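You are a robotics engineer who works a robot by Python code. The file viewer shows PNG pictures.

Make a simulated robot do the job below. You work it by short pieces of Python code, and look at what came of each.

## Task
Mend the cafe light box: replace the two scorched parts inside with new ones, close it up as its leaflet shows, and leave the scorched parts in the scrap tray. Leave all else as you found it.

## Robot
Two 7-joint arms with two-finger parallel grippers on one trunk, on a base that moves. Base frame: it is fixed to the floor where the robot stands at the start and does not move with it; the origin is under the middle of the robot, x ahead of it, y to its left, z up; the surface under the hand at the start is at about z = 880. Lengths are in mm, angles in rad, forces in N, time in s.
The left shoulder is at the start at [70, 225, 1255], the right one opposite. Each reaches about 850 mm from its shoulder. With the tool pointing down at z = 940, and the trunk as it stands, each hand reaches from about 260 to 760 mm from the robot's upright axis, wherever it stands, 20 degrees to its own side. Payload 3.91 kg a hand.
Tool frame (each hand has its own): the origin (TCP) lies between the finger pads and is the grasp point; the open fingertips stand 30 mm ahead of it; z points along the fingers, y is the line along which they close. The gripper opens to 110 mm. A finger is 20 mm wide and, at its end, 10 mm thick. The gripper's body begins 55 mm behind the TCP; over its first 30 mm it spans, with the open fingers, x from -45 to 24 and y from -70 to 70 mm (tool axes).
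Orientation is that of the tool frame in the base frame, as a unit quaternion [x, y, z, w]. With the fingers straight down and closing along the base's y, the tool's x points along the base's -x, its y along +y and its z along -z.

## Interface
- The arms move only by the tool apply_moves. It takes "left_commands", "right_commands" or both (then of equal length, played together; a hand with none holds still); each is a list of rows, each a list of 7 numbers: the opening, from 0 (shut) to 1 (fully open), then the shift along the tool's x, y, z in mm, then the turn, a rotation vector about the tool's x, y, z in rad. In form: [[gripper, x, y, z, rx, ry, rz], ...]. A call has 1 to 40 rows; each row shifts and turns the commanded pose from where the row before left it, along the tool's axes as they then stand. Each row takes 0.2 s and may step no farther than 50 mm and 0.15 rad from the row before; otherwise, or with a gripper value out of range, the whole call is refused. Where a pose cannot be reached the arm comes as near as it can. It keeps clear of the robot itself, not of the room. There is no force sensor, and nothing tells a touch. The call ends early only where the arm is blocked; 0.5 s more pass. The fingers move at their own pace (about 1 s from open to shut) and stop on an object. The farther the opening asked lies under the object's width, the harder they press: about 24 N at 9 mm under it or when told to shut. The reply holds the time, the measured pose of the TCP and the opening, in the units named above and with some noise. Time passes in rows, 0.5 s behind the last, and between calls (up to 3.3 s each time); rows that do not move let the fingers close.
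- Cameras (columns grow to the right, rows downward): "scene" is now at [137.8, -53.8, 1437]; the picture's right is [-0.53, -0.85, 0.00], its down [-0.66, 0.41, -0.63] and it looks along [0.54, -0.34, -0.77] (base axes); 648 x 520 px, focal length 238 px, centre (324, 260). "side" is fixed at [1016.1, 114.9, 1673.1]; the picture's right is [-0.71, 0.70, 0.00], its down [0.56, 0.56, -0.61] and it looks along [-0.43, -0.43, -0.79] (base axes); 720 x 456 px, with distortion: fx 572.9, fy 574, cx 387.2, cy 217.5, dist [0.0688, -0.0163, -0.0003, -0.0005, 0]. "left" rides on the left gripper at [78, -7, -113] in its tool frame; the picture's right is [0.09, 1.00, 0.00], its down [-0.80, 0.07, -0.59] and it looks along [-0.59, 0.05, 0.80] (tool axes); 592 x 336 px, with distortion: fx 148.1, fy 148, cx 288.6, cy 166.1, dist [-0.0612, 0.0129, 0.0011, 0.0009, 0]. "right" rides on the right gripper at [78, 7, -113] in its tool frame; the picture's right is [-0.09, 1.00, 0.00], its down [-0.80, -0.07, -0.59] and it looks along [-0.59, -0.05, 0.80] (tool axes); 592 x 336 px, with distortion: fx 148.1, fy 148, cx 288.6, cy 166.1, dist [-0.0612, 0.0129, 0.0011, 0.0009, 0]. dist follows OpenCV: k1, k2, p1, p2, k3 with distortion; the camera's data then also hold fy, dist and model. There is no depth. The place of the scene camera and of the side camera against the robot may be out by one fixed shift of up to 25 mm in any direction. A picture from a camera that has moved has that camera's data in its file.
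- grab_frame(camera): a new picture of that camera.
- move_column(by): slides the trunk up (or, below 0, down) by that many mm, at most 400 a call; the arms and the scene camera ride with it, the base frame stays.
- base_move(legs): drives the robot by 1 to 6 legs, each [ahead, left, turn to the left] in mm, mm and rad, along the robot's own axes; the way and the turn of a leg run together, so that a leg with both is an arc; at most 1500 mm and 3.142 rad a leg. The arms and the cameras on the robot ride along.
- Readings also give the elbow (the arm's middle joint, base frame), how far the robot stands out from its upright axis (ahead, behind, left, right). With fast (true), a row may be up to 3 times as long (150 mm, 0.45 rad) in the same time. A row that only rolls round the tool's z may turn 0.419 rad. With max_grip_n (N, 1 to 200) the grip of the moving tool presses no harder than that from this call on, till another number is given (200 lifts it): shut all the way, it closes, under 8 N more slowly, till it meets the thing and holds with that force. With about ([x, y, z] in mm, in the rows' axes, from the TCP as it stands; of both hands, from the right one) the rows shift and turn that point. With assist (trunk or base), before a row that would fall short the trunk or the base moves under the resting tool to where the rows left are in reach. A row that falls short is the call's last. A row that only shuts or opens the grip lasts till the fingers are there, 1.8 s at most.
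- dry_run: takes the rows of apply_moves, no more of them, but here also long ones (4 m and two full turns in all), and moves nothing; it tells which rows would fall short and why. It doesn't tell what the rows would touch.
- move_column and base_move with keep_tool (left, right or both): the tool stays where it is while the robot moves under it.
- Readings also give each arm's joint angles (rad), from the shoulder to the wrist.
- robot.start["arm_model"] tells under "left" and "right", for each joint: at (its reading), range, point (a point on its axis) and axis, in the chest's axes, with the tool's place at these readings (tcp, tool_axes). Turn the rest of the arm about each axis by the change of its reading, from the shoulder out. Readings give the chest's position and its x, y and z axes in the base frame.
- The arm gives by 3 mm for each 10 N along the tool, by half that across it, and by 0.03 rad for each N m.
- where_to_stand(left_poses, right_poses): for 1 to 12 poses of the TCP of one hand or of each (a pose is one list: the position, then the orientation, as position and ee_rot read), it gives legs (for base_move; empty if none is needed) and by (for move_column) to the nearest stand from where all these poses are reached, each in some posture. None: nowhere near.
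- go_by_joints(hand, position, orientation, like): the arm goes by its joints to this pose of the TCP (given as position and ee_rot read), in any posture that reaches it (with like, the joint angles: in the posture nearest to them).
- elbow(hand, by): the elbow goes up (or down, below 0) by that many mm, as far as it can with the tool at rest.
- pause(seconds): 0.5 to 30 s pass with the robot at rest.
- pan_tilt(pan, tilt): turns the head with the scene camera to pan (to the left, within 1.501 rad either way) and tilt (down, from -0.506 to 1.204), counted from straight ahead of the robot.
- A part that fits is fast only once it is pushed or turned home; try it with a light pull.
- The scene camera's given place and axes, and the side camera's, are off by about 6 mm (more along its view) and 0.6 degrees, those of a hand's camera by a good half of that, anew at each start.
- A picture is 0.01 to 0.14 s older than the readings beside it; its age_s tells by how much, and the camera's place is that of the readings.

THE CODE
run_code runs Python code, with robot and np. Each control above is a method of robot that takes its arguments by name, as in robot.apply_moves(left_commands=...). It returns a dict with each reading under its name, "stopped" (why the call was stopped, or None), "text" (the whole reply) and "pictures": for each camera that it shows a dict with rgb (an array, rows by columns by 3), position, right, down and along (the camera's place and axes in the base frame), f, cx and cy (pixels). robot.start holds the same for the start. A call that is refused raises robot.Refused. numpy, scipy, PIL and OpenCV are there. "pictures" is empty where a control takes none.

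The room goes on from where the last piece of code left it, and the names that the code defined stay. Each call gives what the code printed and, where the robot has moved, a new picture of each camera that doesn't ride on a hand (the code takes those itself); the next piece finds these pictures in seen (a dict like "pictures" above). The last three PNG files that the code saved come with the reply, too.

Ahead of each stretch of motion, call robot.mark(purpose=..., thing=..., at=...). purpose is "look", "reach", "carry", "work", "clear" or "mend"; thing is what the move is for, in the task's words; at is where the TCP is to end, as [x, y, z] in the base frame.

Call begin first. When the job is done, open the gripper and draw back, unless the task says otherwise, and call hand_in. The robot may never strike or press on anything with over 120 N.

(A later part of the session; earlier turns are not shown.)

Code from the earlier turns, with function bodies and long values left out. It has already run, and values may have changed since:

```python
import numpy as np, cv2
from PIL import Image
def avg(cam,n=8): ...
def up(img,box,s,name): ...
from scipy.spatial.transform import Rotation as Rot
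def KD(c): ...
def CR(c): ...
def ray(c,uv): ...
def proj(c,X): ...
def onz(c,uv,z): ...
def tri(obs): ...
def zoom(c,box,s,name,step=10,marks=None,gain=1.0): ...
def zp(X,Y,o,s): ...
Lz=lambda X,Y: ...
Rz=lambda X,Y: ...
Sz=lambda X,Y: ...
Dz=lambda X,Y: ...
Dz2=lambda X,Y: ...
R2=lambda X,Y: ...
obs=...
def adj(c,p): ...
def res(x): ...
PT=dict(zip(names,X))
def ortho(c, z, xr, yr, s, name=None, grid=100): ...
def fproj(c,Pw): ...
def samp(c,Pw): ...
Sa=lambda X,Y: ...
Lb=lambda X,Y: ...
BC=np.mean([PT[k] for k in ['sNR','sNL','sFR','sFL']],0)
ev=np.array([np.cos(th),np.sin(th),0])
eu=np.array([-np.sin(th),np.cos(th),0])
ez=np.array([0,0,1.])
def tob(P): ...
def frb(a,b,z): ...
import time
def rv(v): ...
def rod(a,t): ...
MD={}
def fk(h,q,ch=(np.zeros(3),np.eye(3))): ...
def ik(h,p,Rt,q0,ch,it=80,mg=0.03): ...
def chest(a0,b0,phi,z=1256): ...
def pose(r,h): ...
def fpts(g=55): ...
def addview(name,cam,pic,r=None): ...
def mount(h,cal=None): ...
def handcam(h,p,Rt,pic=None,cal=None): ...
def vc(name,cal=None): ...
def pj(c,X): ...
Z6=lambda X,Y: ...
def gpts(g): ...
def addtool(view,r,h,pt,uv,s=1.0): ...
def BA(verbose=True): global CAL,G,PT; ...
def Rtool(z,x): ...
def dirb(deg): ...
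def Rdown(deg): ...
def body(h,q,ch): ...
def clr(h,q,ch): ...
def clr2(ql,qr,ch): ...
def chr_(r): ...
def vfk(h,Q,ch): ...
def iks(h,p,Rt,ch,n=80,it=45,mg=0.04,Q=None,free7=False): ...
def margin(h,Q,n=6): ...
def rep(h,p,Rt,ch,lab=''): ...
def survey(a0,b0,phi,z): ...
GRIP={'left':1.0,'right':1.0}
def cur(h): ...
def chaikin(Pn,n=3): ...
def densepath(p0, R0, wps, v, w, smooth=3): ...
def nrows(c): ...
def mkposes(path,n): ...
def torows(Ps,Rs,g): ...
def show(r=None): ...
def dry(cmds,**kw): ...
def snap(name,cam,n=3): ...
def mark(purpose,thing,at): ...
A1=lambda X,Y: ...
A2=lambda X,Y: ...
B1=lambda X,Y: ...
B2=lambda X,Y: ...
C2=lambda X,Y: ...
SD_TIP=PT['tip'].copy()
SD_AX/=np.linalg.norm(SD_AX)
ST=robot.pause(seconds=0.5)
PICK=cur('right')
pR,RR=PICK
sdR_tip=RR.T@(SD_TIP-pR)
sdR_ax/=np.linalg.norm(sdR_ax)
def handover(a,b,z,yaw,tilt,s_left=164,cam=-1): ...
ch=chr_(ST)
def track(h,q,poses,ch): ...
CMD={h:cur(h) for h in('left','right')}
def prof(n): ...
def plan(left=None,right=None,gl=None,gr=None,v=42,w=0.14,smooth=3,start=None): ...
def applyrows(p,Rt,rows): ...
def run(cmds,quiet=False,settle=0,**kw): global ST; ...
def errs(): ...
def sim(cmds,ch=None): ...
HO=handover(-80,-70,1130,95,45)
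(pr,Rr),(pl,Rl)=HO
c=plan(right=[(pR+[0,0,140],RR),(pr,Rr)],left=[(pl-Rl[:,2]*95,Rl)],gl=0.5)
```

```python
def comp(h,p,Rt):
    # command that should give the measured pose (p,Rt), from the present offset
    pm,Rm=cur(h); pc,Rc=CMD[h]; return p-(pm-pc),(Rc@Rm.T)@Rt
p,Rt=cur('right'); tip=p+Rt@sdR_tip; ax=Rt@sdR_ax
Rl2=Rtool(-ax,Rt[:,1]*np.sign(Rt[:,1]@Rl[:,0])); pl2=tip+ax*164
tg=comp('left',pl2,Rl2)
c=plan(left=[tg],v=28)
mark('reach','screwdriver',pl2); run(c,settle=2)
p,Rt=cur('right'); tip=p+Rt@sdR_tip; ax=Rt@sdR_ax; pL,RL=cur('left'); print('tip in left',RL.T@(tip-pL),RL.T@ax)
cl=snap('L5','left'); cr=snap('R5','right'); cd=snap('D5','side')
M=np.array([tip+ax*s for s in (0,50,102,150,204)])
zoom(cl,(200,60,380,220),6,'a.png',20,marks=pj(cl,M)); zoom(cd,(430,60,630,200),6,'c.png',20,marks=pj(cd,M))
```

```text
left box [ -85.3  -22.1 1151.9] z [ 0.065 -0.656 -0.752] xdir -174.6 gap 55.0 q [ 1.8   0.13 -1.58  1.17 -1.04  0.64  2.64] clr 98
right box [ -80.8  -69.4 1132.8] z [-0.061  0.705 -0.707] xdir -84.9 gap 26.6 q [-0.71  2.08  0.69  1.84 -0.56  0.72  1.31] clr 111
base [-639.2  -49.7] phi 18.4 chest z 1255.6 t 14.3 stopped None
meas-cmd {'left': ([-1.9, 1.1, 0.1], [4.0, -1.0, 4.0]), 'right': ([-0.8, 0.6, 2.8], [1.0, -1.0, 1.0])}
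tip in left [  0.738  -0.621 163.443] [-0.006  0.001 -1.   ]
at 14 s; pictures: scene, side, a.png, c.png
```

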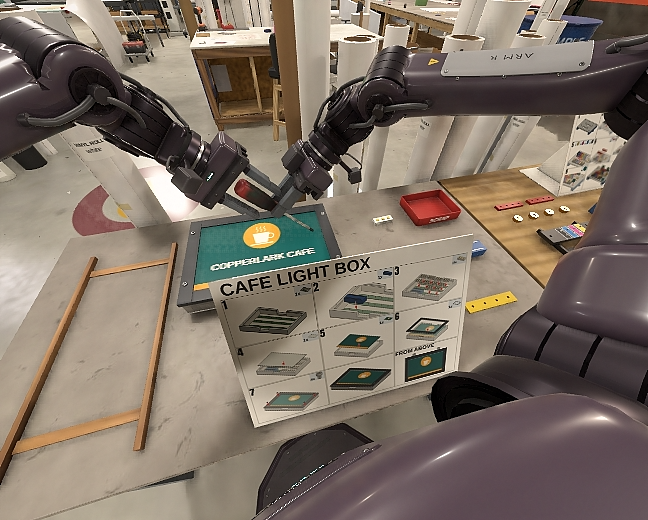

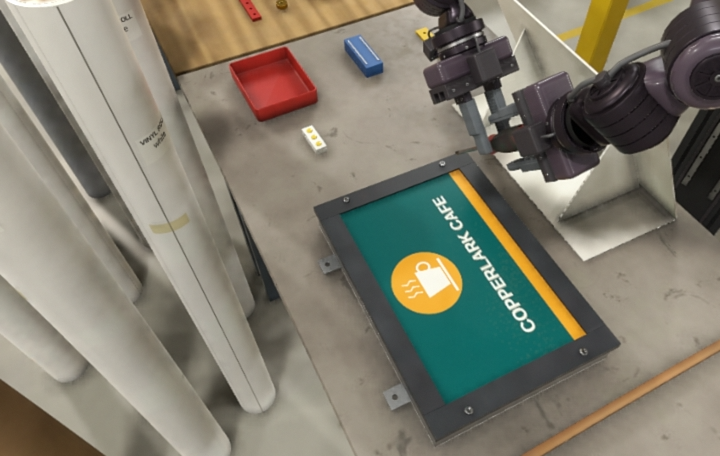

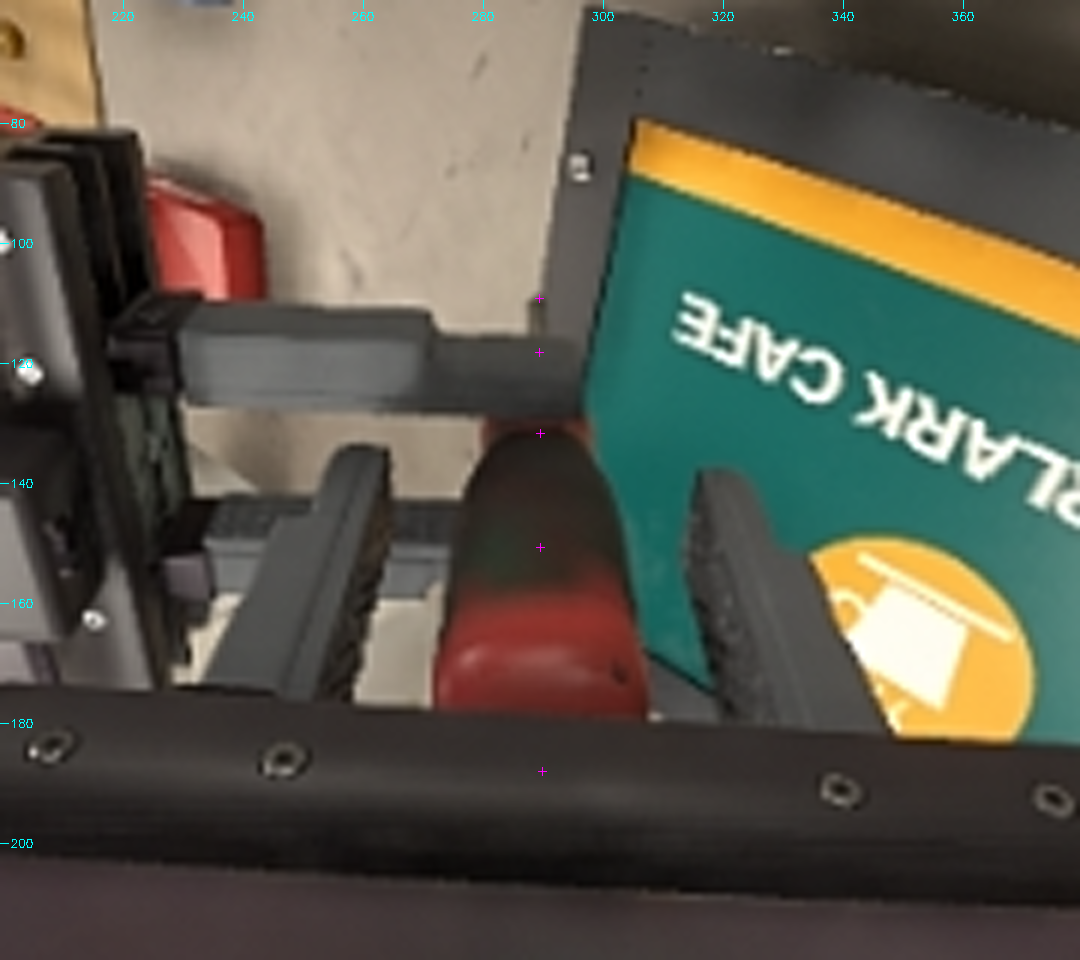

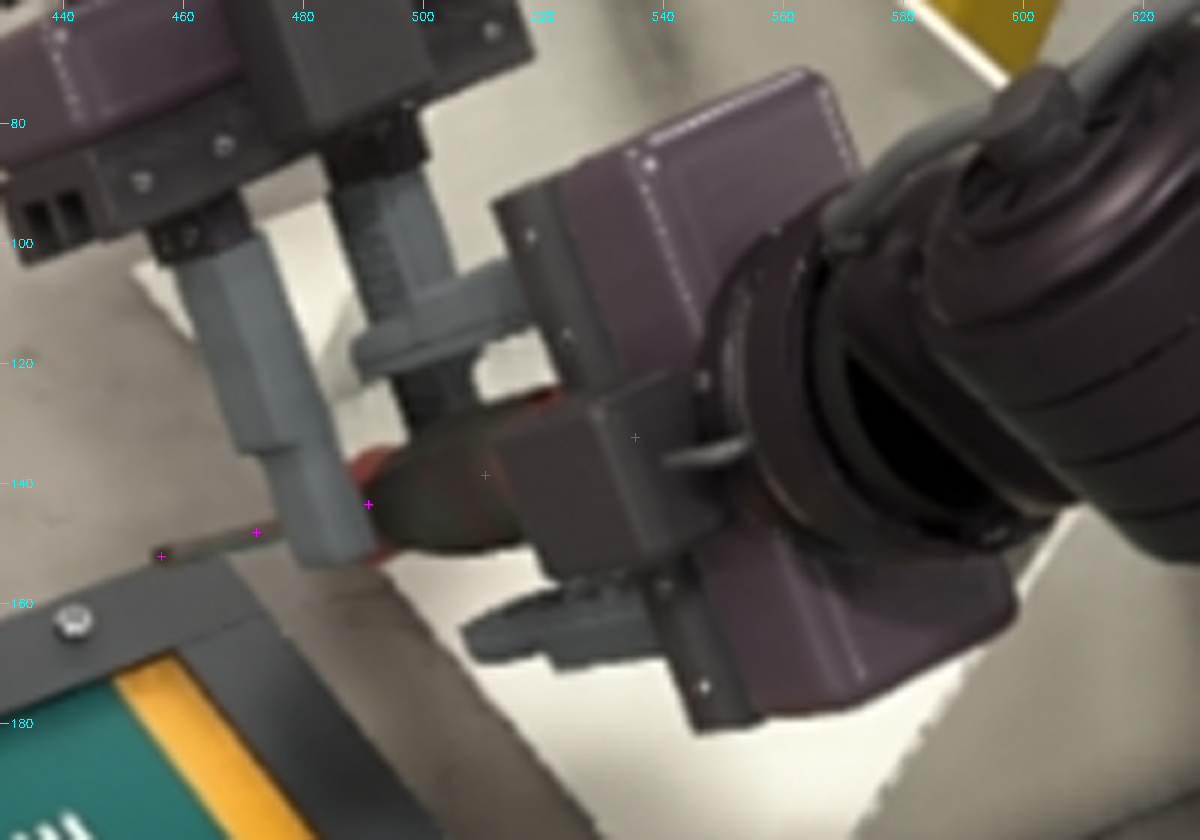

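```python
mark('reach','screwdriver',cur('left')[0])
run({'left_commands':[[0,0,0,0,0,0,0]]})
HOrel=(cur('right'),cur('left'))
p,Rt=CMD['right']; tg=p-Rt[:,2]*95
mark('clear','screwdriver',tg)
c=plan(right=[(tg,Rt)],gr=0.42,v=35); c['right_commands']=[[0.42,0,0,0,0,0,0]]+c['right_commands']
run(c,settle=1)
cl=snap('L6','left',6); cr=snap('R6','right',6); cd=snap('D6','side',6); cs=snap('S6','scene',6)
pL,RL=cur('left'); M=np.array([pL+RL@np.array([0,0,163.4-s]) for s in (0,50,102)])
def around(c,X,r,s,marks=None,gain=1.):
    u,v=np.round(pj(c,X)).astype(int); H,W=c['rgb'].shape[:2]; u=min(max(u,r),W-r); v=min(max(v,r),H-r)
    return zoom(c,(u-r,v-r,u+r,v+r),s,None,10,marks=None if marks is None else pj(c,marks),gain=gain)
def save(ims,name,cols=3):
    ims=list(ims); ims+=[np.zeros_like(ims[0])]*(-len(ims)%cols)
    Image.fromarray(np.vstack([np.hstack(ims[i:i+cols]) for i in range(0,len(ims),cols)])).save(name)
save([around(c,M[0],20,12,M,1.4) for c in (cl,cr,cd)]+[around(c,M[2],20,12,M,1.4) for c in (cl,cr,cd)],'a.png')
zoom(cr,(170,0,420,220),4,'b.png',20,marks=pj(cr,M))
print([np.round(pj(c,M),2).tolist() for c in (cl,cr,cd)])
```

```text
left box [ -84.9  -23.  1151. ] z [ 0.063 -0.655 -0.753] xdir -174.7 gap 29.0 q [ 1.8   0.12 -1.58  1.16 -1.04  0.64  2.64] clr 99
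right box [ -80.5  -69.8 1132.7] z [-0.061  0.705 -0.706] xdir -85.0 gap 26.6 q [-0.71  2.08  0.69  1.84 -0.56  0.72  1.31] clr 112
base [-639.2  -49.7] phi 18.4 chest z 1255.6 t 15.5 stopped None
meas-cmd {'left': ([-1.6, 0.1, -0.8], [5.0, 1.0, 4.0]), 'right': ([-0.5, 0.2, 2.7], [1.0, -1.0, -1.0])}
left box [ -84.8  -22.7 1150.8] z [ 0.063 -0.655 -0.753] xdir -174.7 gap 29.0 q [ 1.8   0.12 -1.59  1.16 -1.04  0.64  2.64] clr 98
right box [ -74.5 -136.4 1198.5] z [-0.06   0.707 -0.704] xdir -85.1 gap 46.5 q [-0.45  2.01  0.59  1.77 -0.8   0.92  1.17] clr 149
base [-639.2  -49.7] phi 18.4 chest z 1255.6 t 17.6 stopped None
meas-cmd {'left': ([-1.5, 0.5, -1.0], [5.0, 1.0, 4.0]), 'right': ([-0.3, 0.5, 1.3], [4.0, 1.0, -2.0])}
[[[289.66, 109.69], [289.76, 118.58], [289.9, 131.86]], [[278.38, 24.16], [282.83, 71.14], [286.54, 110.2]], [[455.88, 153.3], [471.84, 149.21], [490.51, 144.43]]]
at 18 s; pictures: scene, side, a.png, b.png
```

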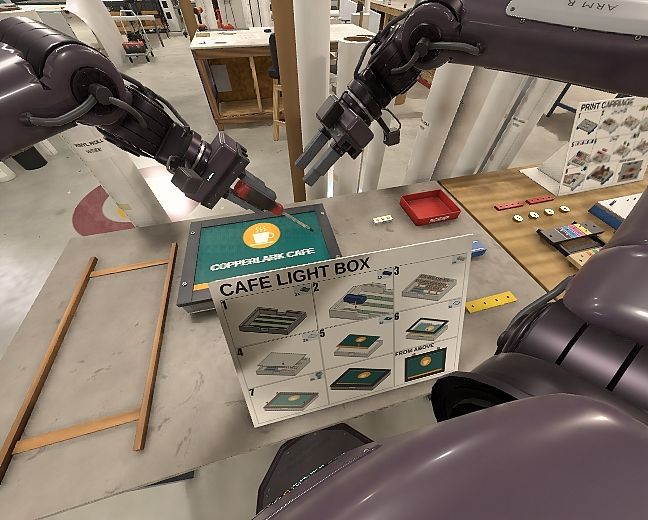

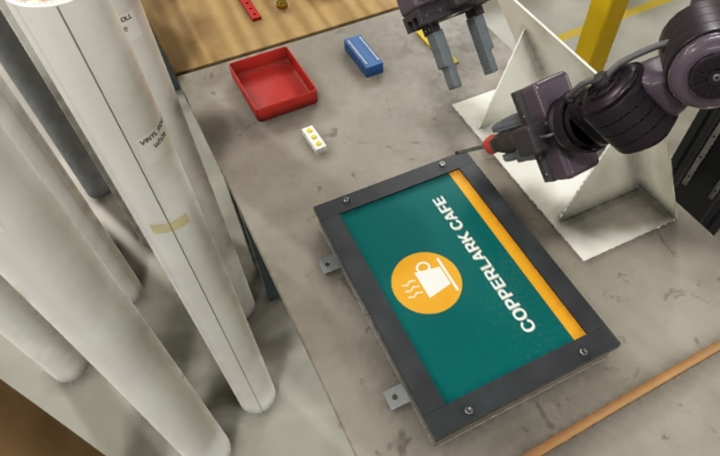

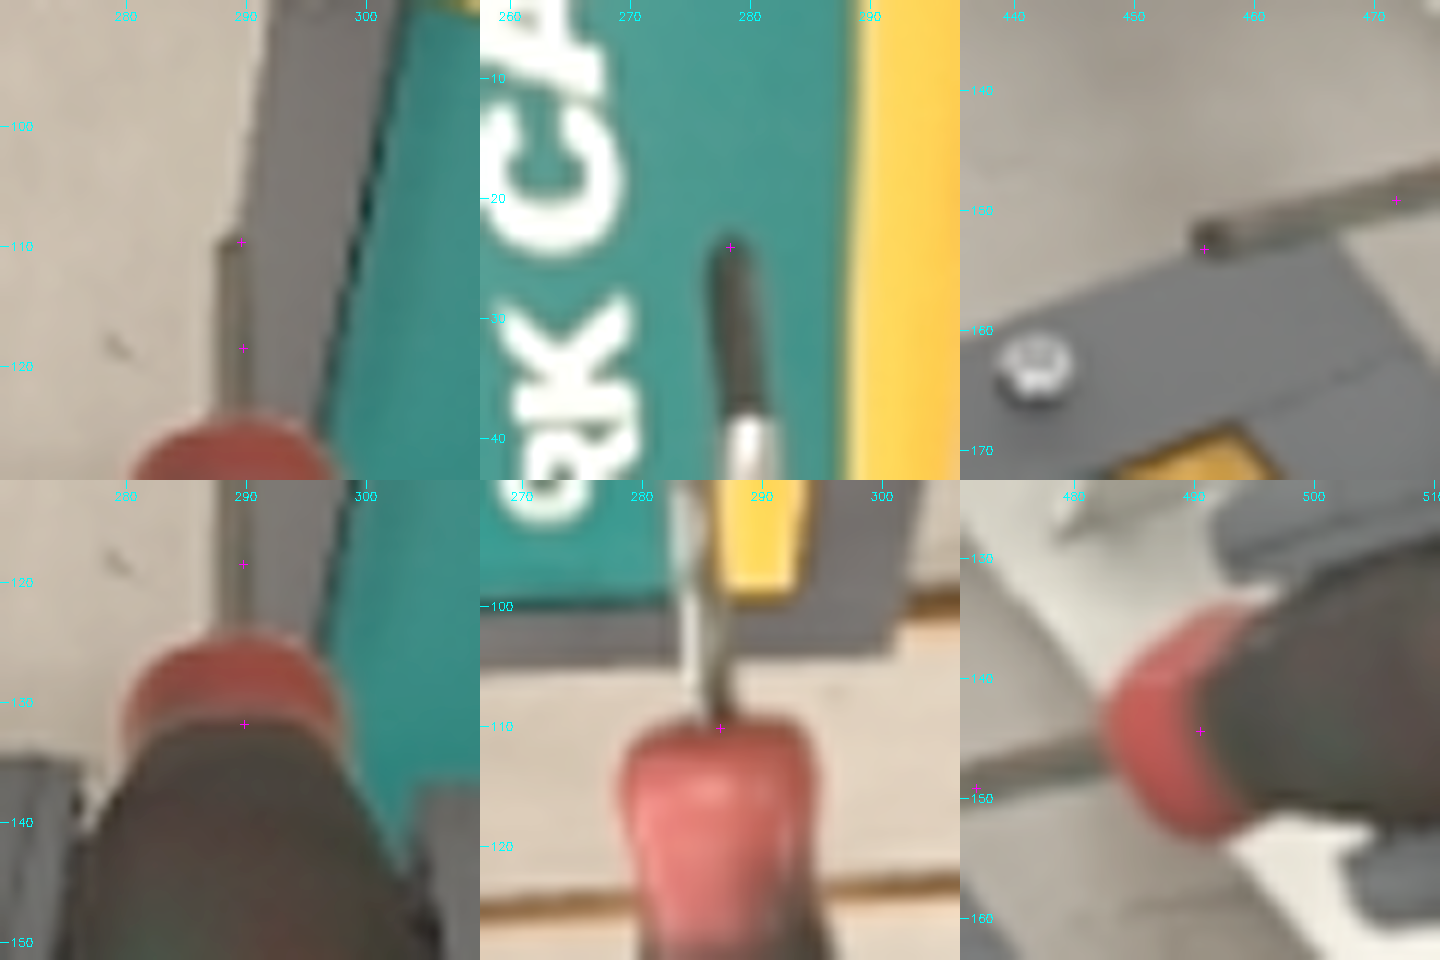

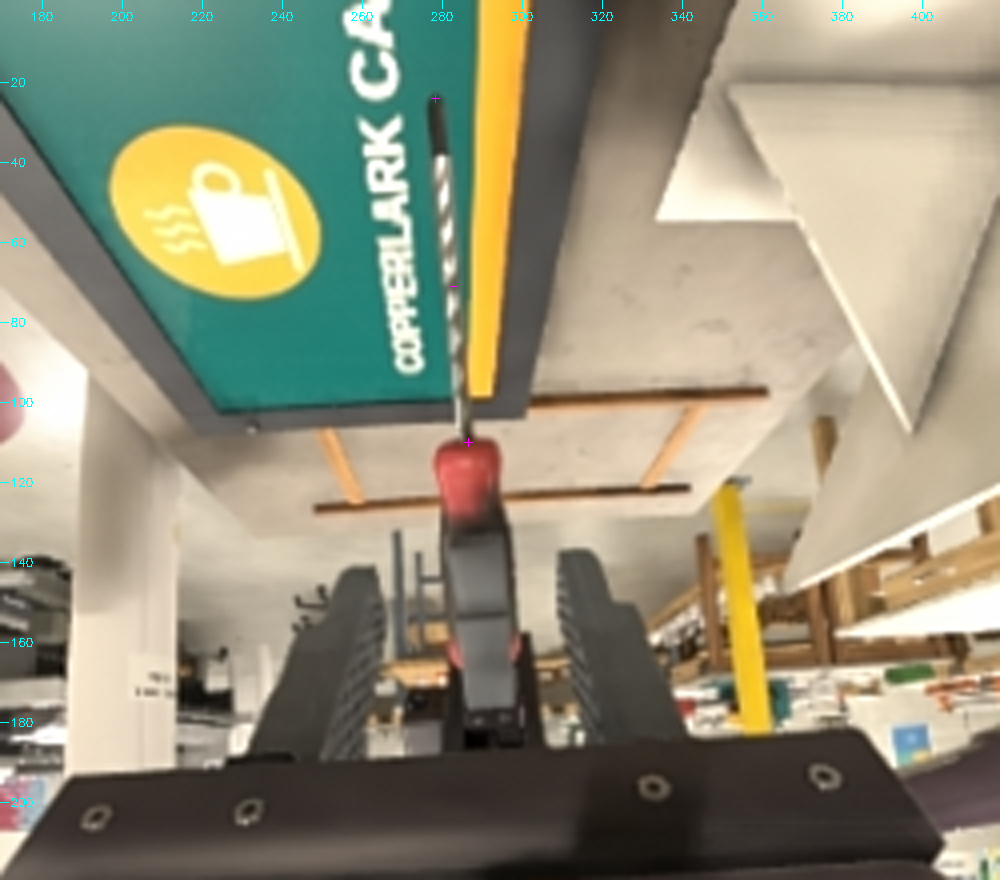

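```python
def bortho(c,z,ar,br,s):
    a=np.arange(ar[1],ar[0],-1/s); b=np.arange(br[1],br[0],-1/s); Ag,Bg=np.meshgrid(a,b,indexing='ij')
    Pw=BC+Ag.reshape(-1,1)*ev+Bg.reshape(-1,1)*eu+z*ez
    return samp(c,Pw).reshape(len(a),len(b),3).copy()
def bshow(c,z,ar,br,s,name=None,grid=50,gain=1.,marks=None):
    im=bortho(c,z,ar,br,s)
    if gain!=1: im=(255*(im/255.)**(1/gain)).astype(np.uint8)
    for x in range(int(np.ceil(ar[0]/grid))*grid,int(ar[1]),grid):
        Y=int((ar[1]-x)*s); cv2.line(im,(0,Y),(12,Y),(0,255,255),1); cv2.putText(im,str(x),(14,Y+4),0,.42,(0,255,255),1)
        for y in range(int(np.ceil(br[0]/grid))*grid,int(br[1]),grid): cv2.circle(im,(int((br[1]-y)*s),Y),1,(0,255,255),-1)
    for y in range(int(np.ceil(br[0]/grid))*grid,int(br[1]),grid):
        Xp=int((br[1]-y)*s); cv2.line(im,(Xp,0),(Xp,12),(0,255,255),1); cv2.putText(im,str(y),(Xp-10,24),0,.42,(0,255,255),1)
    if marks is not None:
        for m in marks: cv2.drawMarker(im,(int(round((br[1]-m[1])*s)),int(round((ar[1]-m[0])*s))),(255,0,255),cv2.MARKER_CROSS,9,1)
    if name: Image.fromarray(im).save(name)
    return im
ZF=931.5
FP=[(-45,118),(-45,80),(-45,40),(-45,0),(-45,-40),(-45,-80),(-45,-118),(10,30),(10,-25),(35,-28),(62,8),(35,22),(45,52),(45,-52),(88,0)]
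bshow(vc('D'),ZF,(-170,170),(-230,230),3,'a.png',marks=FP)
def match(ref,c,a,b,z,r=17,srch=6,s=2,blur=1.6,ch=0):
    T=cv2.GaussianBlur(bortho(ref,z,(a-r-6,a+r+6),(b-r-6,b+r+6),s)[...,ch].astype(np.float32),(0,0),blur*s)[6*s:-6*s,6*s:-6*s]
    I=cv2.GaussianBlur(bortho(c,z,(a-r-srch,a+r+srch),(b-r-srch,b+r+srch),s)[...,ch].astype(np.float32),(0,0),blur*s*0.8)
    Mx=cv2.matchTemplate(I,T,cv2.TM_CCOEFF_NORMED); i,j=np.unravel_index(Mx.argmax(),Mx.shape)
    if not(0<i<Mx.shape[0]-1 and 0<j<Mx.shape[1]-1): return None,0
    pk=lambda l,m,r_:0.5*(l-r_)/(l-2*m+r_)
    di=i+pk(*Mx[i-1:i+2,j])-srch*s; dj=j+pk(*Mx[i,j-1:j+2])-srch*s
    return np.array([-di/s,-dj/s]),float(Mx[i,j])
def addface(view,thr=0.9):
    ref=vc('D'); c=vc(view); out=[]
    for i,(a,b) in enumerate(FP):
        n=f'f{i}'; obs.setdefault(n,{'D':pj(ref,frb(a,b,ZF))})
        X=onz(ref,obs[n]['D'],ZF); a,b,_=tob(X)
        d,sc=match(ref,c,a,b,ZF)
        if sc>thr: obs[n][view]=pj(c,frb(a+d[0],b+d[1],ZF)); out.append((i,d.round(1).tolist()))
    print(view,out)
for v_ in ['L','R','S','L4','R4','L6','R6']: addface(v_)
```

```text
L [(0, [-0.3, 0.2]), (1, [-0.3, 0.5]), (4, [-0.3, 0.6]), (5, [-0.3, 0.6]), (6, [-0.2, 0.6])]
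R [(0, [-0.0, 0.4]), (1, [-0.3, 0.3]), (2, [-0.2, 0.1]), (3, [0.2, 0.1]), (4, [-0.2, -0.5]), (5, [0.0, -0.2]), (6, [0.0, -0.2]), (7, [-0.4, 0.4]), (8, [-5.3, 4.7]), (12, [0.1, 0.4])]
S [(0, [-0.3, 0.4]), (1, [-0.6, 1.2]), (2, [-0.5, 0.8]), (3, [-0.1, 1.2]), (4, [-0.6, 0.7]), (5, [-0.6, 1.1]), (6, [-0.6, 1.3]), (7, [-0.7, 1.2]), (8, [-1.2, 0.3]), (12, [-2.4, -0.1]), (13, [-1.6, 1.2]), (14, [-3.4, 2.0])]
L4 [(1, [0.3, -0.8]), (2, [0.2, -1.0]), (3, [-0.1, -1.5]), (4, [-0.3, -1.9]), (5, [-0.5, -1.9]), (6, [-0.8, -1.9]), (7, [0.1, -1.6]), (8, [-1.1, -1.1]), (11, [-0.1, -1.7]), (12, [-0.3, -1.8])]
R4 [(0, [-0.3, 0.7]), (1, [-0.6, 1.4]), (2, [-0.6, 1.5]), (3, [-0.5, 1.8]), (4, [-0.6, 1.9]), (7, [-0.9, 1.8]), (8, [-1.1, 1.3]), (12, [-0.7, 2.3]), (13, [-0.1, 1.9]), (14, [0.3, 2.1])]
L6 [(2, [0.8, -1.1]), (3, [0.6, -1.5]), (4, [0.5, -1.4]), (5, [0.4, -1.6]), (6, [0.2, -1.7]), (7, [0.5, -1.9]), (8, [0.1, -1.4]), (11, [0.0, -2.2]), (13, [0.1, -1.4])]
R6 [(0, [0.7, -1.0]), (1, [0.6, -0.5]), (2, [0.4, -0.3]), (3, [0.4, 0.1]), (4, [0.2, 0.3]), (5, [0.2, 0.7]), (7, [-0.5, -0.5]), (8, [-0.6, -0.1]), (12, [1.4, 0.1]), (13, [0.9, 0.1]), (14, [0.6, 0.6])]
at 18 s; pictures: a.png
```

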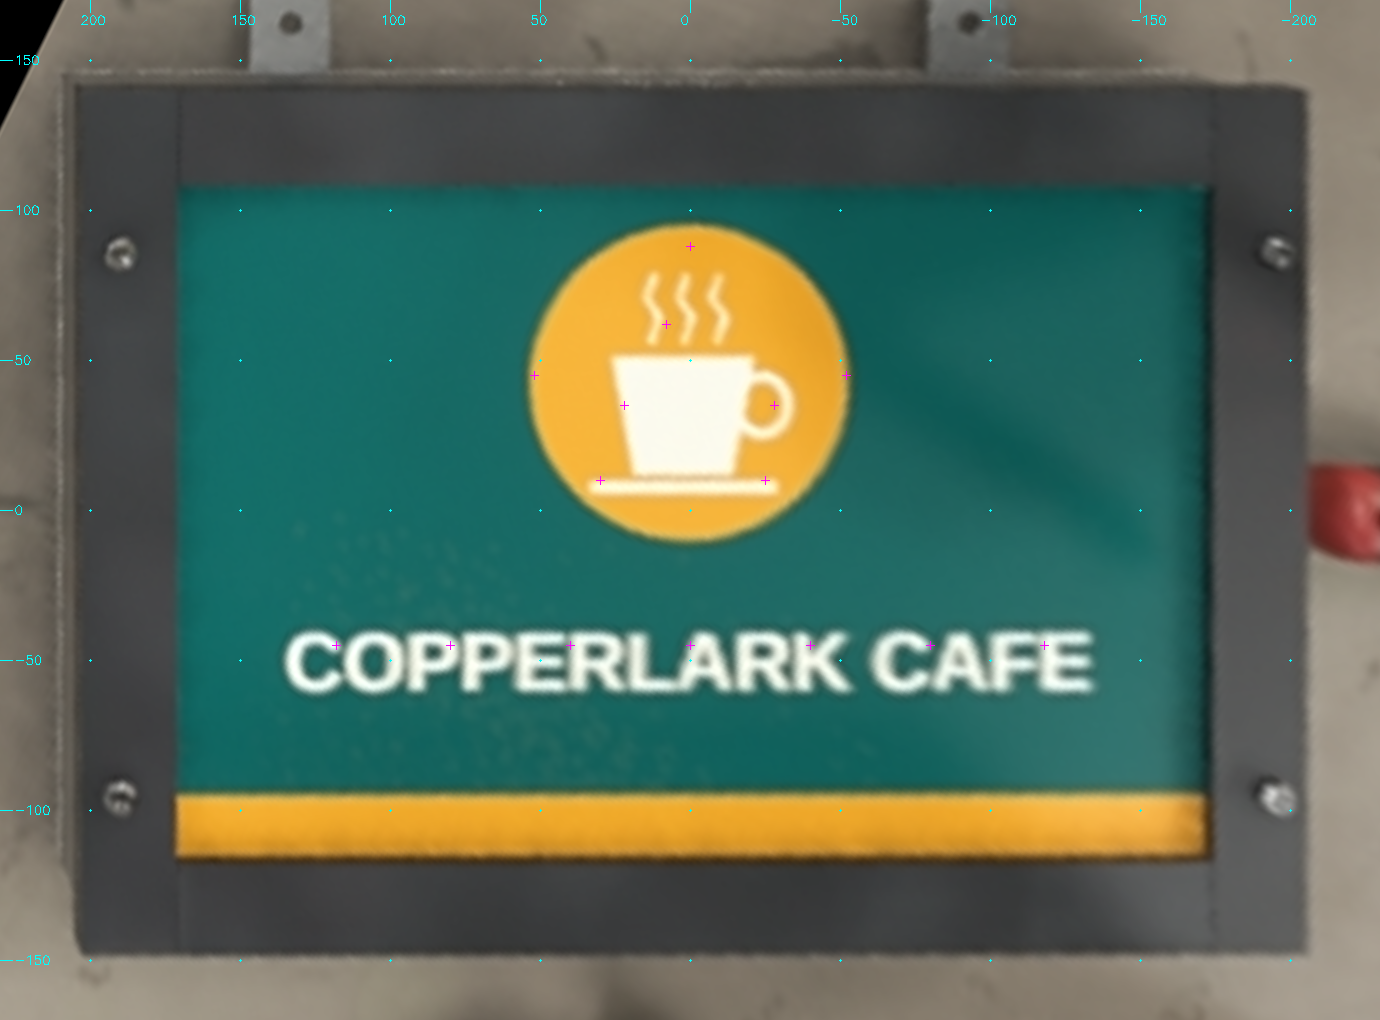

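```python
del obs['f8']['R']
for n in ('f14','f12','f13'): obs.pop(n)
FP=FP[:12]
obs['sNR']['L4']=zp(622,117,(170,60),5); obs['sNR']['L5']=zp(579,166,(200,60),6)
obs['sFL']['R4']=zp(216,461,(170,0),4); obs['sFL']['R6']=zp(253,427,(170,0),4)
obs['standL']['R4']=zp(700,220,(170,0),4); obs['standL']['R6']=zp(655,220,(170,0),4)
obs['led2']['L4']=zp(452,254,(170,60),5)
t=time.time(); BA(); print(time.time()-t)
```

```text
cost 43.79313588036191 G [ 21.732  25.69   46.915 -63.664   9.448  28.898  55.599]
left [ 1.64  0.87 -9.64] [ 1.4 -8.9 10.5]
right [0.66 3.48 1.36] [-0.1 -3.1 -5. ]
side [-4.99 -9.13 -6.39] [ 0.5 -3.2 -2. ]
L [ 0.07 -0.11  0.17] [-0.9 -0.2 -1.3]
L4 [ 0.04  0.02 -0.04] [ 0.1 -0.2  0.5]
L5 [-0.02 -0.    0.  ] [-0.   0.1 -0.1]
L6 [-0.04  0.13 -0.06] [0.5 0.2 0.1]
R [ 0.18  0.22 -0.17] [-1.   0.3 -0. ]
R2 [-0.15 -0.12 -0.04] [-0.2  0.1  0.2]
R4 [ 0.14 -0.28 -0.01] [-0.4 -0.7 -0.3]
R6 [-0.12  0.1   0.12] [1.3 0.2 0.9]
S [ 11.52  -7.01 -13.62] [1.  9.7 2. ]
left [[0.0, 0.0], [-0.0, 0.1], [-0.1, -0.1], [-0.1, 0.0], [0.4, -0.0], [0.8, -0.8], [0.2, -0.4], [-0.0, -0.4]]
right [[-0.1, -0.2], [0.0, -0.1], [0.0, 0.1], [-0.0, 0.1], [-0.0, -0.4], [0.3, -0.3], [-0.3, 0.9], [-0.2, 2.9]]
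tool [[-1.0, -0.1], [-1.0, 0.4], [0.0, -0.2], [-0.1, 0.0], [-0.5, 0.2], [-0.2, -0.2], [-0.7, 0.2], [-0.9, 0.2]]
sNR [ -92.4 -190.6  939.8] []
sNL [-92.1 192.  939.9] []
sFR [  87.5 -190.8  939.4] []
sFL [ 87.3 191.5 939.5] [('R4', [-0.1, 0.7])]
cNR [-145.7 -202.5  935.7] []
cNL [-145.8  203.6  936.9] [('S', [-0.6, -0.1])]
cFR [ 139.9 -203.1  934.1] []
cFL [142.4 204.7 936. ] []
bandR [ -95.  -169.1  933.6] []
bandL [-95.  172.5 933.8] [('L', [0.9, 0.2])]
tip [ -33.3 -438.3  886. ] []
neck [ -23.2 -336.1  892.8] []
led1 [  69.3 -411.9  894.5] []
led2 [  67.8 -392.   894.6] []
led3 [  66.4 -372.3  894.4] []
standL [-220.2   54.4  883.5] []
hole [ -11.7 -250.2  911.2] []
standR [-219.4 -365.7  882.4] []
m1 [-101.1 -412.3  879.8] []
f0 [-44.7 118.3 932.7] []
f1 [-44.8  80.6 932.6] []
f2 [-44.8  40.5 932.6] []
f3 [-44.8   0.3 932.7] []
f4 [-44.9 -39.7 932.7] []
f5 [-44.9 -79.7 932.7] []
f6 [ -44.9 -117.9  932.5] []
f7 [ 10.   30.3 932.8] []
f8 [  9.7 -24.8 932.3] []
f11 [ 35.1  22.  932.4] []
15.266446113586426
at 18 s; pictures: none, as the robot has not moved
```

```python
ZF=932.6
SC={k:tob(PT['s'+k]) for k in ('NR','NL','FR','FL')}
def best(h,p,Rt,ch,q0,n=14,minclr=10):
    Q=np.array(q0)+np.random.default_rng(2).normal(0,.35,(n,7)); m=MD[h]; Q=np.clip(Q,m['rng'][:,0]+.05,m['rng'][:,1]-.05)
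    Q=iks(h,p,Rt,ch,Q=Q,it=30,free7=True)
    Q=Q[(np.sign(Q[:,2])==np.sign(q0[2]))] if len(Q) and abs(q0[2])>1.2 else Q
    if not len(Q): return -1,None
    mg=margin(h,Q); i=mg.argmax(); return mg[i],Q[i]
qA=np.array([1.9,.4,-2.1,1.1,-1.1,.5,0])
for z in (1256,1330,1400):
    ch=chest(-639,-49.7,np.radians(18.4),z); print(z,best('left',frb(*SC['NL'][:2],1102),Rdown(18),ch,qA))
res_=[]
t=time.time()
for a0 in (-600,):
  for phi in (-10,-18,-26):
    for b0 in (-200,-150,-100,-50):
      for z in (1330,1400):
        ch=chest(a0,b0,np.radians(phi),z); m=[round(best('left',frb(*SC[k][:2],1102),Rdown(phi),ch,qA)[0],2) for k in ('NL','FL','FR','NR')]
        print(a0,b0,phi,z,m)
print(time.time()-t)
```

```text
1256 (np.float64(0.265646973548209), array([ 2.11 , -0.014, -2.3  ,  1.061, -1.197,  0.82 , -0.552]))
1330 (np.float64(0.31572710936786774), array([ 1.956,  0.024, -2.249,  1.079, -1.15 ,  0.649, -0.518]))
1400 (np.float64(0.3444967058525039), array([ 1.794,  0.026, -2.221,  1.025, -1.116,  0.519, -0.533]))
-600 -200 -10 1330 [-1, -1, -1, np.float64(0.37)]
-600 -200 -10 1400 [np.float64(0.16), np.float64(0.04), -1, np.float64(0.38)]
-600 -150 -10 1330 [np.float64(0.06), np.float64(0.13), -1, np.float64(0.36)]
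-600 -150 -10 1400 [np.float64(0.19), np.float64(0.23), -1, np.float64(0.39)]
-600 -100 -10 1330 [np.float64(0.13), np.float64(0.11), -1, np.float64(0.34)]
-600 -100 -10 1400 [np.float64(0.23), np.float64(0.18), -1, np.float64(0.4)]
-600 -50 -10 1330 [np.float64(0.18), np.float64(0.14), -1, np.float64(0.29)]
-600 -50 -10 1400 [np.float64(0.26), np.float64(0.1), -1, np.float64(0.28)]
-600 -200 -18 1330 [np.float64(0.04), np.float64(0.09), np.float64(0.18), np.float64(0.33)]
-600 -200 -18 1400 [np.float64(0.04), np.float64(0.09), np.float64(0.21), np.float64(0.36)]
-600 -150 -18 1330 [-1, np.float64(0.09), np.float64(0.11), np.float64(0.36)]
-600 -150 -18 1400 [-1, np.float64(0.09), np.float64(0.14), np.float64(0.38)]
-600 -100 -18 1330 [-1, np.float64(0.08), -1, np.float64(0.36)]
-600 -100 -18 1400 [np.float64(0.09), np.float64(0.13), -1, np.float64(0.38)]
-600 -50 -18 1330 [np.float64(0.05), np.float64(0.12), -1, np.float64(0.35)]
-600 -50 -18 1400 [np.float64(0.15), np.float64(0.11), -1, np.float64(0.39)]
-600 -200 -26 1330 [np.float64(0.26), np.float64(0.05), np.float64(0.15), np.float64(0.26)]
-600 -200 -26 1400 [np.float64(0.25), np.float64(0.07), np.float64(0.18), np.float64(0.32)]
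-600 -150 -26 1330 [np.float64(0.22), np.float64(0.06), np.float64(0.17), np.float64(0.31)]
-600 -150 -26 1400 [np.float64(0.16), np.float64(0.09), np.float64(0.2), np.float64(0.35)]
-600 -100 -26 1330 [np.float64(0.09), np.float64(0.07), np.float64(0.14), np.float64(0.33)]
-600 -100 -26 1400 [np.float64(0.09), np.float64(0.16), np.float64(0.17), np.float64(0.37)]
-600 -50 -26 1330 [np.float64(0.04), np.float64(0.08), -1, np.float64(0.36)]
-600 -50 -26 1400 [np.float64(0.04), np.float64(0.14), -1, np.float64(0.38)]
5.656233072280884
at 18 s; pictures: none, as the robot has not moved
```

```python
TIP=np.array([0,-1.1,164.5])
def over(k,dz,xdir,off=(0,0)):
    Rt=Rdown(xdir); return frb(SC[k][0]+off[0],SC[k][1]+off[1],SC[k][2]+dz)-Rt@TIP,Rt
def rollpath(p0,R0,p1,R1,roll,n=6,lift=0):
    # orientation: shortest tilt plus a roll about tool z near 'roll'
    z0,z1=R0[:,2],R1[:,2]; cr_=np.cross(z0,z1); ang=np.arctan2(np.linalg.norm(cr_),z0@z1); axv=cr_/max(1e-9,np.linalg.norm(cr_))
    Rm=(rv(axv*ang)@R0).T@R1; r=np.arctan2(Rm[1,0],Rm[0,0]); r+=2*np.pi*np.round((roll-r)/(2*np.pi))
    return [(p0+(p1-p0)*t+ez*lift*np.sin(np.pi*t),rv(axv*ang*t)@R0@rv([0,0,r*t])) for t in np.linspace(0,1,n+1)[1:]]
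X0=-95
p1,R1=over('NL',13,X0)
w=rollpath(*CMD['left'],p1,R1,4.9,lift=20)
c=plan(left=w,w=0.3,v=40); sim(c)
dry(c,fast=True)
c2={'left_commands':c['left_commands']+[[0,0,0,15,0,0,0],[0,0,0,0,0,0,-2.6],[0,0,0,0,0,0,-2.6]]}; dry(c2)
```

```text
sim clearance {'left': 97, 'right': 151, 'both': 112, 'err': 0} [ 2.29 -0.07 -2.57  1.21 -0.76  1.01 -2.21] [-0.47  2.02  0.59  1.75 -0.78  0.92  1.16]
20 rows: every row is in reach
23 rows: every row is in reach
at 18 s; pictures: scene, side
```

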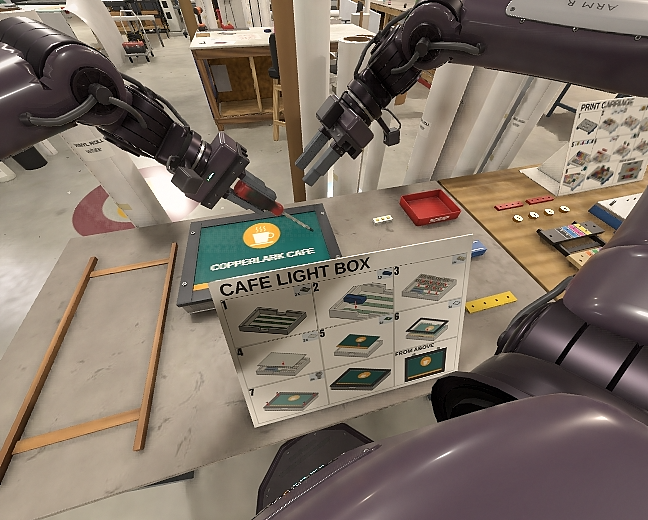

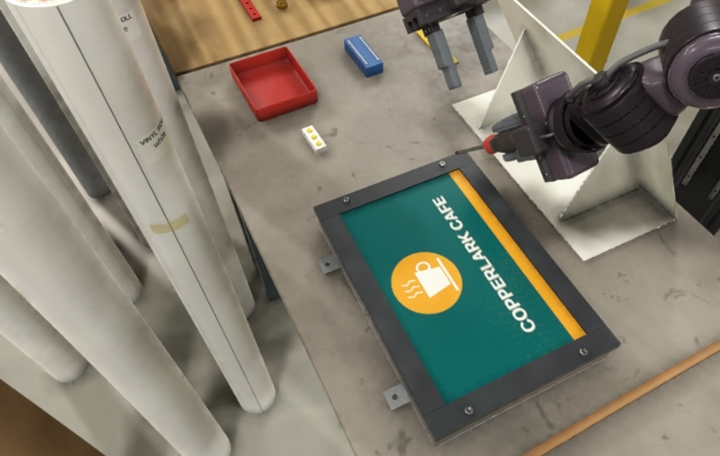

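```python
mark('carry','screwdriver',p1); r=run(c,settle=3,fast=True); print(r['text'])
def tipw(): p,Rt=cur('left'); return p+Rt@TIP
def look(k,tag='t',name='a.png',r=14,s=16):
    cl=snap(tag+'L','left',6); cd=snap(tag+'D','side',6); cs=snap(tag+'S','scene',4)
    S_=frb(*SC[k]); M=np.array([S_,tipw()])
    save([around(c,S_,r,s,M,1.3) for c in (cl,cd,cs)]+[around(c,S_,r,s,None,1.3) for c in (cl,cd,cs)],name)
    print('tip-screw',(tob(tipw())-SC[k]).round(1)); return cl,cd,cs
cl,cd,cs=look('NL','n1'); zoom(cl,(0,0,592,336),2.3,'b.png',20)
```

```text
left box [ -93.5  192.8 1116.7] z [ 0.003 -0.002 -1.   ] xdir -94.7 gap 29.0 q [ 2.22  0.   -2.38  1.18 -1.06  0.89 -2.4 ] clr 160
right box [ -74.4 -134.7 1198.9] z [-0.064  0.704 -0.707] xdir -85.0 gap 46.5 q [-0.46  2.01  0.59  1.76 -0.79  0.92  1.17] clr 150
base [-639.2  -49.7] phi 18.4 chest z 1256.4 t 22.3 stopped None
meas-cmd {'left': ([-0.3, 0.8, -0.7], [-2.0, -3.0, 5.0]), 'right': ([-0.3, 2.2, 1.7], [0.0, 1.0, 2.0])}
clock: 22.3
left_position: [592.3, 58.2, 1116.7]
left_ee_rot: [-0.551, 0.835, -0.002, 0.0]
left_finger_gap: 29.0
left_joint angles: [2.225, 0.003, -2.384, 1.18, -1.058, 0.894, -2.405]
left_elbow: [316.7, 210.3, 1426.7]
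right_position: [506.9, -258.6, 1198.9]
right_ee_rot: [-0.573, 0.725, 0.238, 0.3]
right_finger_gap: 46.5
right_joint angles: [-0.456, 2.014, 0.593, 1.765, -0.794, 0.92, 1.166]
right_elbow: [148.0, -492.8, 1371.9]
left joints allow a turn about the tool's z of: [0.698, -5.585]
trunk travel left (down, up): [-750.0, 190.0]
robot x, y, heading: [-2.1, 0.5, 0.0]
stands out: [652.0, 265.0, 290.0, 569.0]
chest position: [5.8, -1.4, 1256.4]
chest axes: [[1.0, 0.0, -0.0044], [0.0, 1.0, 0.0015], [0.0044, -0.0015, 1.0]]
head pan, tilt: [-0.557, 0.88]
tip-screw [ 0.2  0.4 12.3]
at 22 s; pictures: scene, side, a.png, b.png
```

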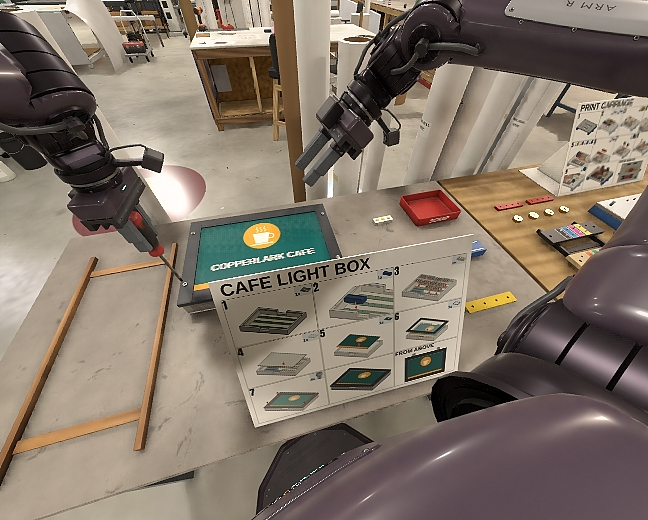

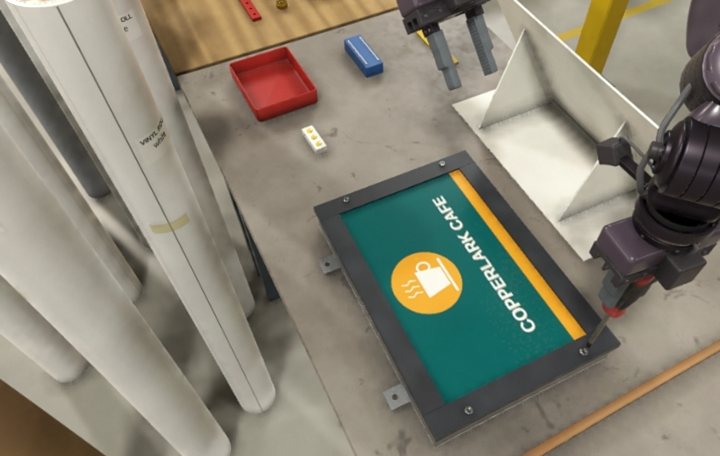

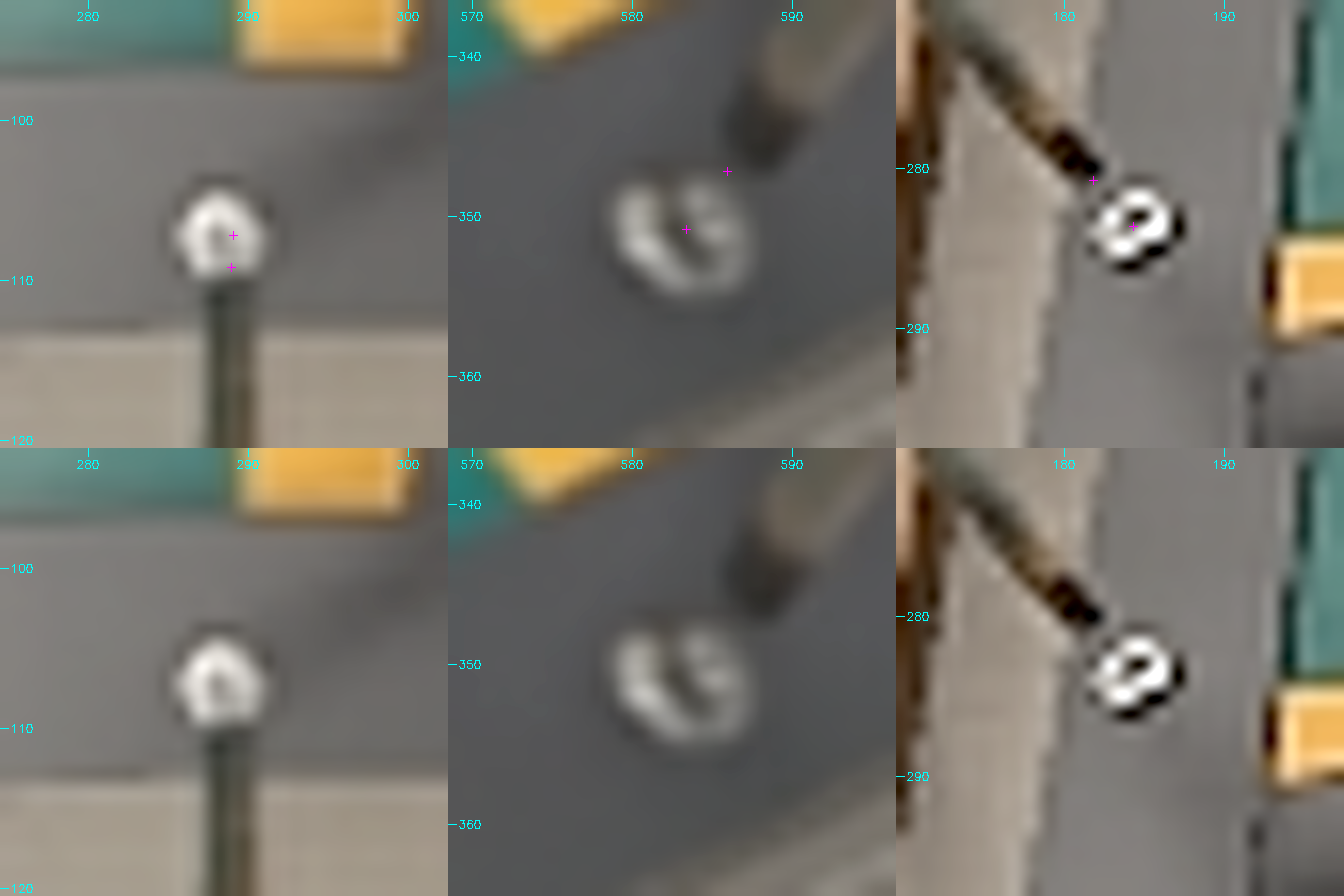

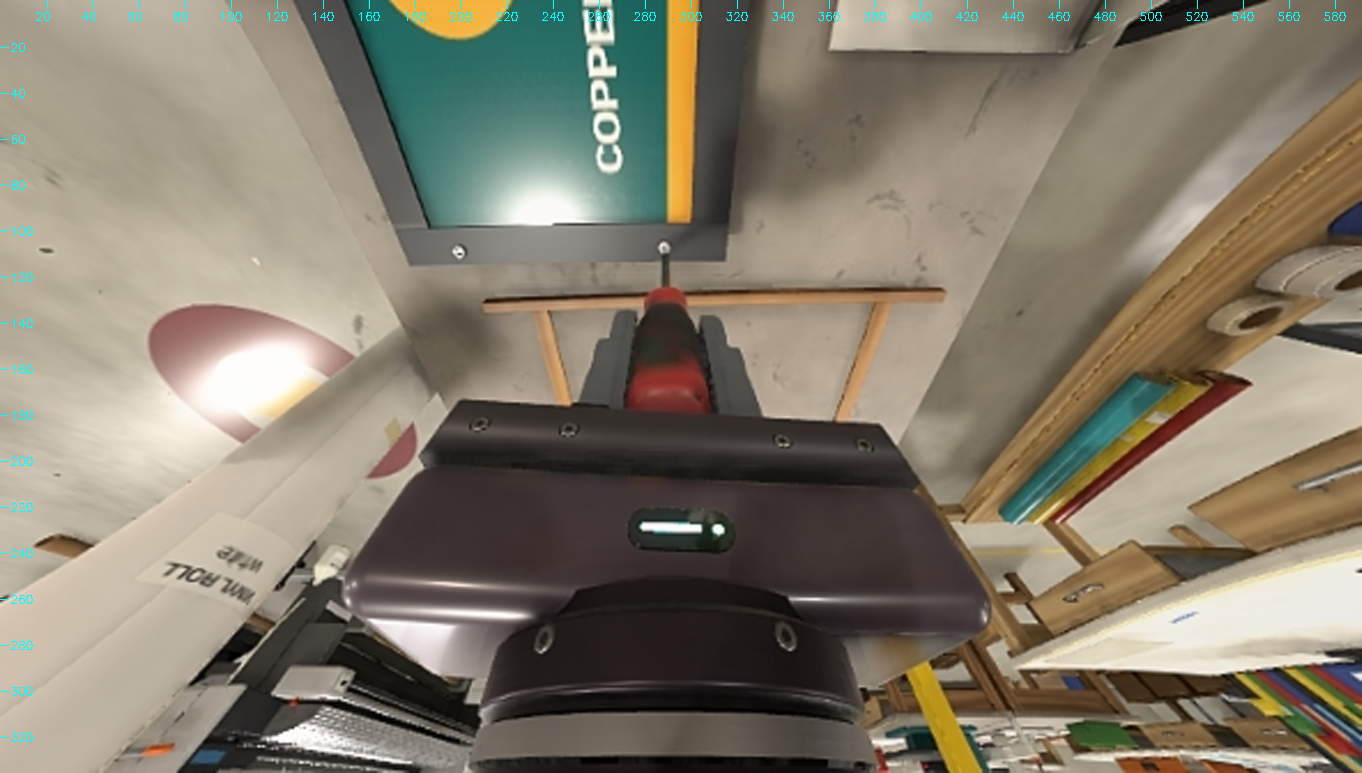

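```python
from scipy.ndimage import map_coordinates
def shankprof(c,s0=12,s1=45,W=9):
    p,Rt=cur('left'); A=p+Rt@(TIP-[0,0,s0]); B=p+Rt@(TIP-[0,0,s1])
    o=np.array(c['position']); n=np.cross(Rt[:,2],A-o); n/=np.linalg.norm(n)
    ds=np.arange(-W,W+.01,.1); ts=np.linspace(0,1,30)
    X=(A+ts[:,None]*(B-A))[:,None,:]+ds[None,:,None]*n
    u,v=fproj(c,X.reshape(-1,3)); im=c['rgb'].astype(float)
    pr=np.stack([map_coordinates(im[...,k],[v,u],order=3).reshape(len(ts),-1) for k in range(3)],-1)
    return ds,pr,n
def stripim(c,s0=-25,s1=110,W=12,s=10):
    p,Rt=cur('left'); A=p+Rt@TIP; o=np.array(c['position']); n=np.cross(Rt[:,2],A-o); n/=np.linalg.norm(n)
    ds=np.arange(-W,W,1/s); ts=np.arange(s1,s0,-1/6)
    X=(A-ts[:,None]*Rt[:,2])[:,None,:]+ds[None,:,None]*n
    im=samp(c,X.reshape(-1,3)).reshape(len(ts),len(ds),3); im=(255*(im/255.)**(1/1.4)).astype(np.uint8).copy()
    for y in range(0,len(ts),30):
        for d in (-3,0,3): cv2.line(im,(int((W+d)*s),y),(int((W+d)*s),y+5),(255,0,255),1)
    cv2.line(im,(0,s1*6),(20,s1*6),(0,255,255),1)
    print('strip right =',(np.stack([ev,eu,ez])@n).round(2)); return im
Image.fromarray(np.hstack([stripim(c) for c in (cl,cd,cs)])).save('a.png')
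for c in (cl,cd):
    ds,pr,n=shankprof(c,8,22); g=pr.mean(0); print(np.c_[ds,g][::5].round(1).T)
def blob(c,X,r=4.0):
    u,v=pj(c,X); im=c['rgb'].astype(float).mean(2); U,V=int(round(u)),int(round(v)); w=7
    P_=im[V-w:V+w+1,U-w:U+w+1]; vv,uu=np.mgrid[V-w:V+w+1,U-w:U+w+1]
    print(P_.round().astype(int), U,V)
blob(cl,frb(*SC['NL']))
```

```text
strip right = [ 1. -0.  0.]
strip right = [-0.42  0.91 -0.  ]
strip right = [ 0.55 -0.83  0.  ]
[[-9.  -8.5 -8.  -7.5 -7.  -6.5 -6.  -5.5 -5.  -4.5 -4.  -3.5 -3.  -2.5 -2.  -1.5 -1.  -0.5 -0.   0.5  1.   1.5  2.   2.5  3.   3.5  4.   4.5  5.
   5.5  6.   6.5  7.   7.5  8.   8.5  9. ]
 [85.7 85.8 86.  86.2 86.4 86.6 86.7 86.8 86.8 86.1 84.1 80.2 74.5 68.1 62.4 58.6 56.2 54.2 51.1 46.7 42.9 42.2 46.8 56.6 68.4 79.3 86.7 90.8 92.7
  93.4 93.6 93.7 93.8 93.9 94.1 94.2 94.2]
 [82.9 82.8 82.8 83.  83.3 83.7 84.2 84.4 84.3 83.5 81.4 77.5 72.1 66.2 61.1 57.8 56.  54.5 52.  48.1 44.6 44.  48.5 57.9 69.1 79.3 86.  89.4 90.7
  91.  91.  91.  90.9 90.9 91.  91.  91.1]
 [78.5 78.5 78.5 78.6 78.8 79.1 79.4 79.6 79.6 78.8 76.7 72.7 66.9 60.7 55.3 51.9 50.1 48.7 46.3 42.4 38.9 38.3 42.9 52.5 64.1 74.6 81.4 84.9 86.3
  86.7 86.9 86.9 87.  87.  87.1 87.1 87.1]]
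[[-9.  -8.5 -8.  -7.5 -7.  -6.5 -6.  -5.5 -5.  -4.5 -4.  -3.5 -3.  -2.5 -2.  -1.5 -1.  -0.5 -0.   0.5  1.   1.5  2.   2.5  3.   3.5  4.   4.5  5.
   5.5  6.   6.5  7.   7.5  8.   8.5  9. ]
 [65.3 63.7 62.8 62.1 61.1 59.9 59.  58.3 57.6 56.9 56.2 55.4 54.4 53.7 54.2 55.7 57.6 59.2 60.1 60.2 60.  60.  60.5 61.4 62.8 64.  64.4 64.  63.3
  62.6 62.  61.8 62.  62.3 62.7 62.9 62.8]
 [61.7 61.8 62.  61.9 61.2 60.3 59.3 58.5 57.8 56.9 55.8 54.3 52.8 51.5 50.8 51.1 52.2 53.3 54.  54.2 54.  54.1 55.  56.8 58.9 60.9 62.1 62.7 62.6
  62.4 62.3 62.4 62.7 62.9 63.1 63.2 63.2]
 [58.2 60.5 62.  62.6 62.5 61.9 61.2 60.5 59.6 58.2 56.3 54.  51.3 48.5 46.7 45.9 46.  46.3 46.5 46.7 46.8 47.4 49.2 52.  55.2 58.3 60.7 62.2 62.9
  63.3 63.5 63.7 63.9 64.2 64.6 64.9 64.9]]
[[100  99  98  98  97  96  95  93  92  91  89  87  85  83  80]
 [100  99  98  98  97  96  95  93  92  91  88  85  79  76  72]
 [101  99  98  97  96  94  96  92  89  86  83  80  77  71  67]
 [101  99  99  97  96  92  93  90  87  81  79  77  74  70  66]
 [100  99  98  96  91  73  77  72  78  77  76  75  72  70  67]
 [100  99  97  92  81 123 180 144  92  67  72  73  72  70  70]
 [ 99  97  95  88 106 235 217 212 144  67  68  72  73  73  75]
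 [ 98  97  93  89 165 216 138 176 182 107  71  74  75  77  78]
 [ 97  96  93  87 136 204 139 149 166 104  72  76  78  79  81]
 [ 97  95  93  87  86 188 157 139 140  85  75  80  81  81  83]
 [ 97  95  93  90  85  99  81  65  66  75  81  84  82  83  84]
 [ 96  94  92  91  90  75  39  47  56  77  83  83  83  83  83]
 [ 94  92  90  89  89  79  44  53  61  77  82  81  80  80  81]
 [ 89  87  98 103 106  94  45  52  60  92  98  96  95  95  94]
 [138 137 137 137 141 120  49  54  65 121 134 129 130 130 128]] 289 107
at 22 s; pictures: a.png
```

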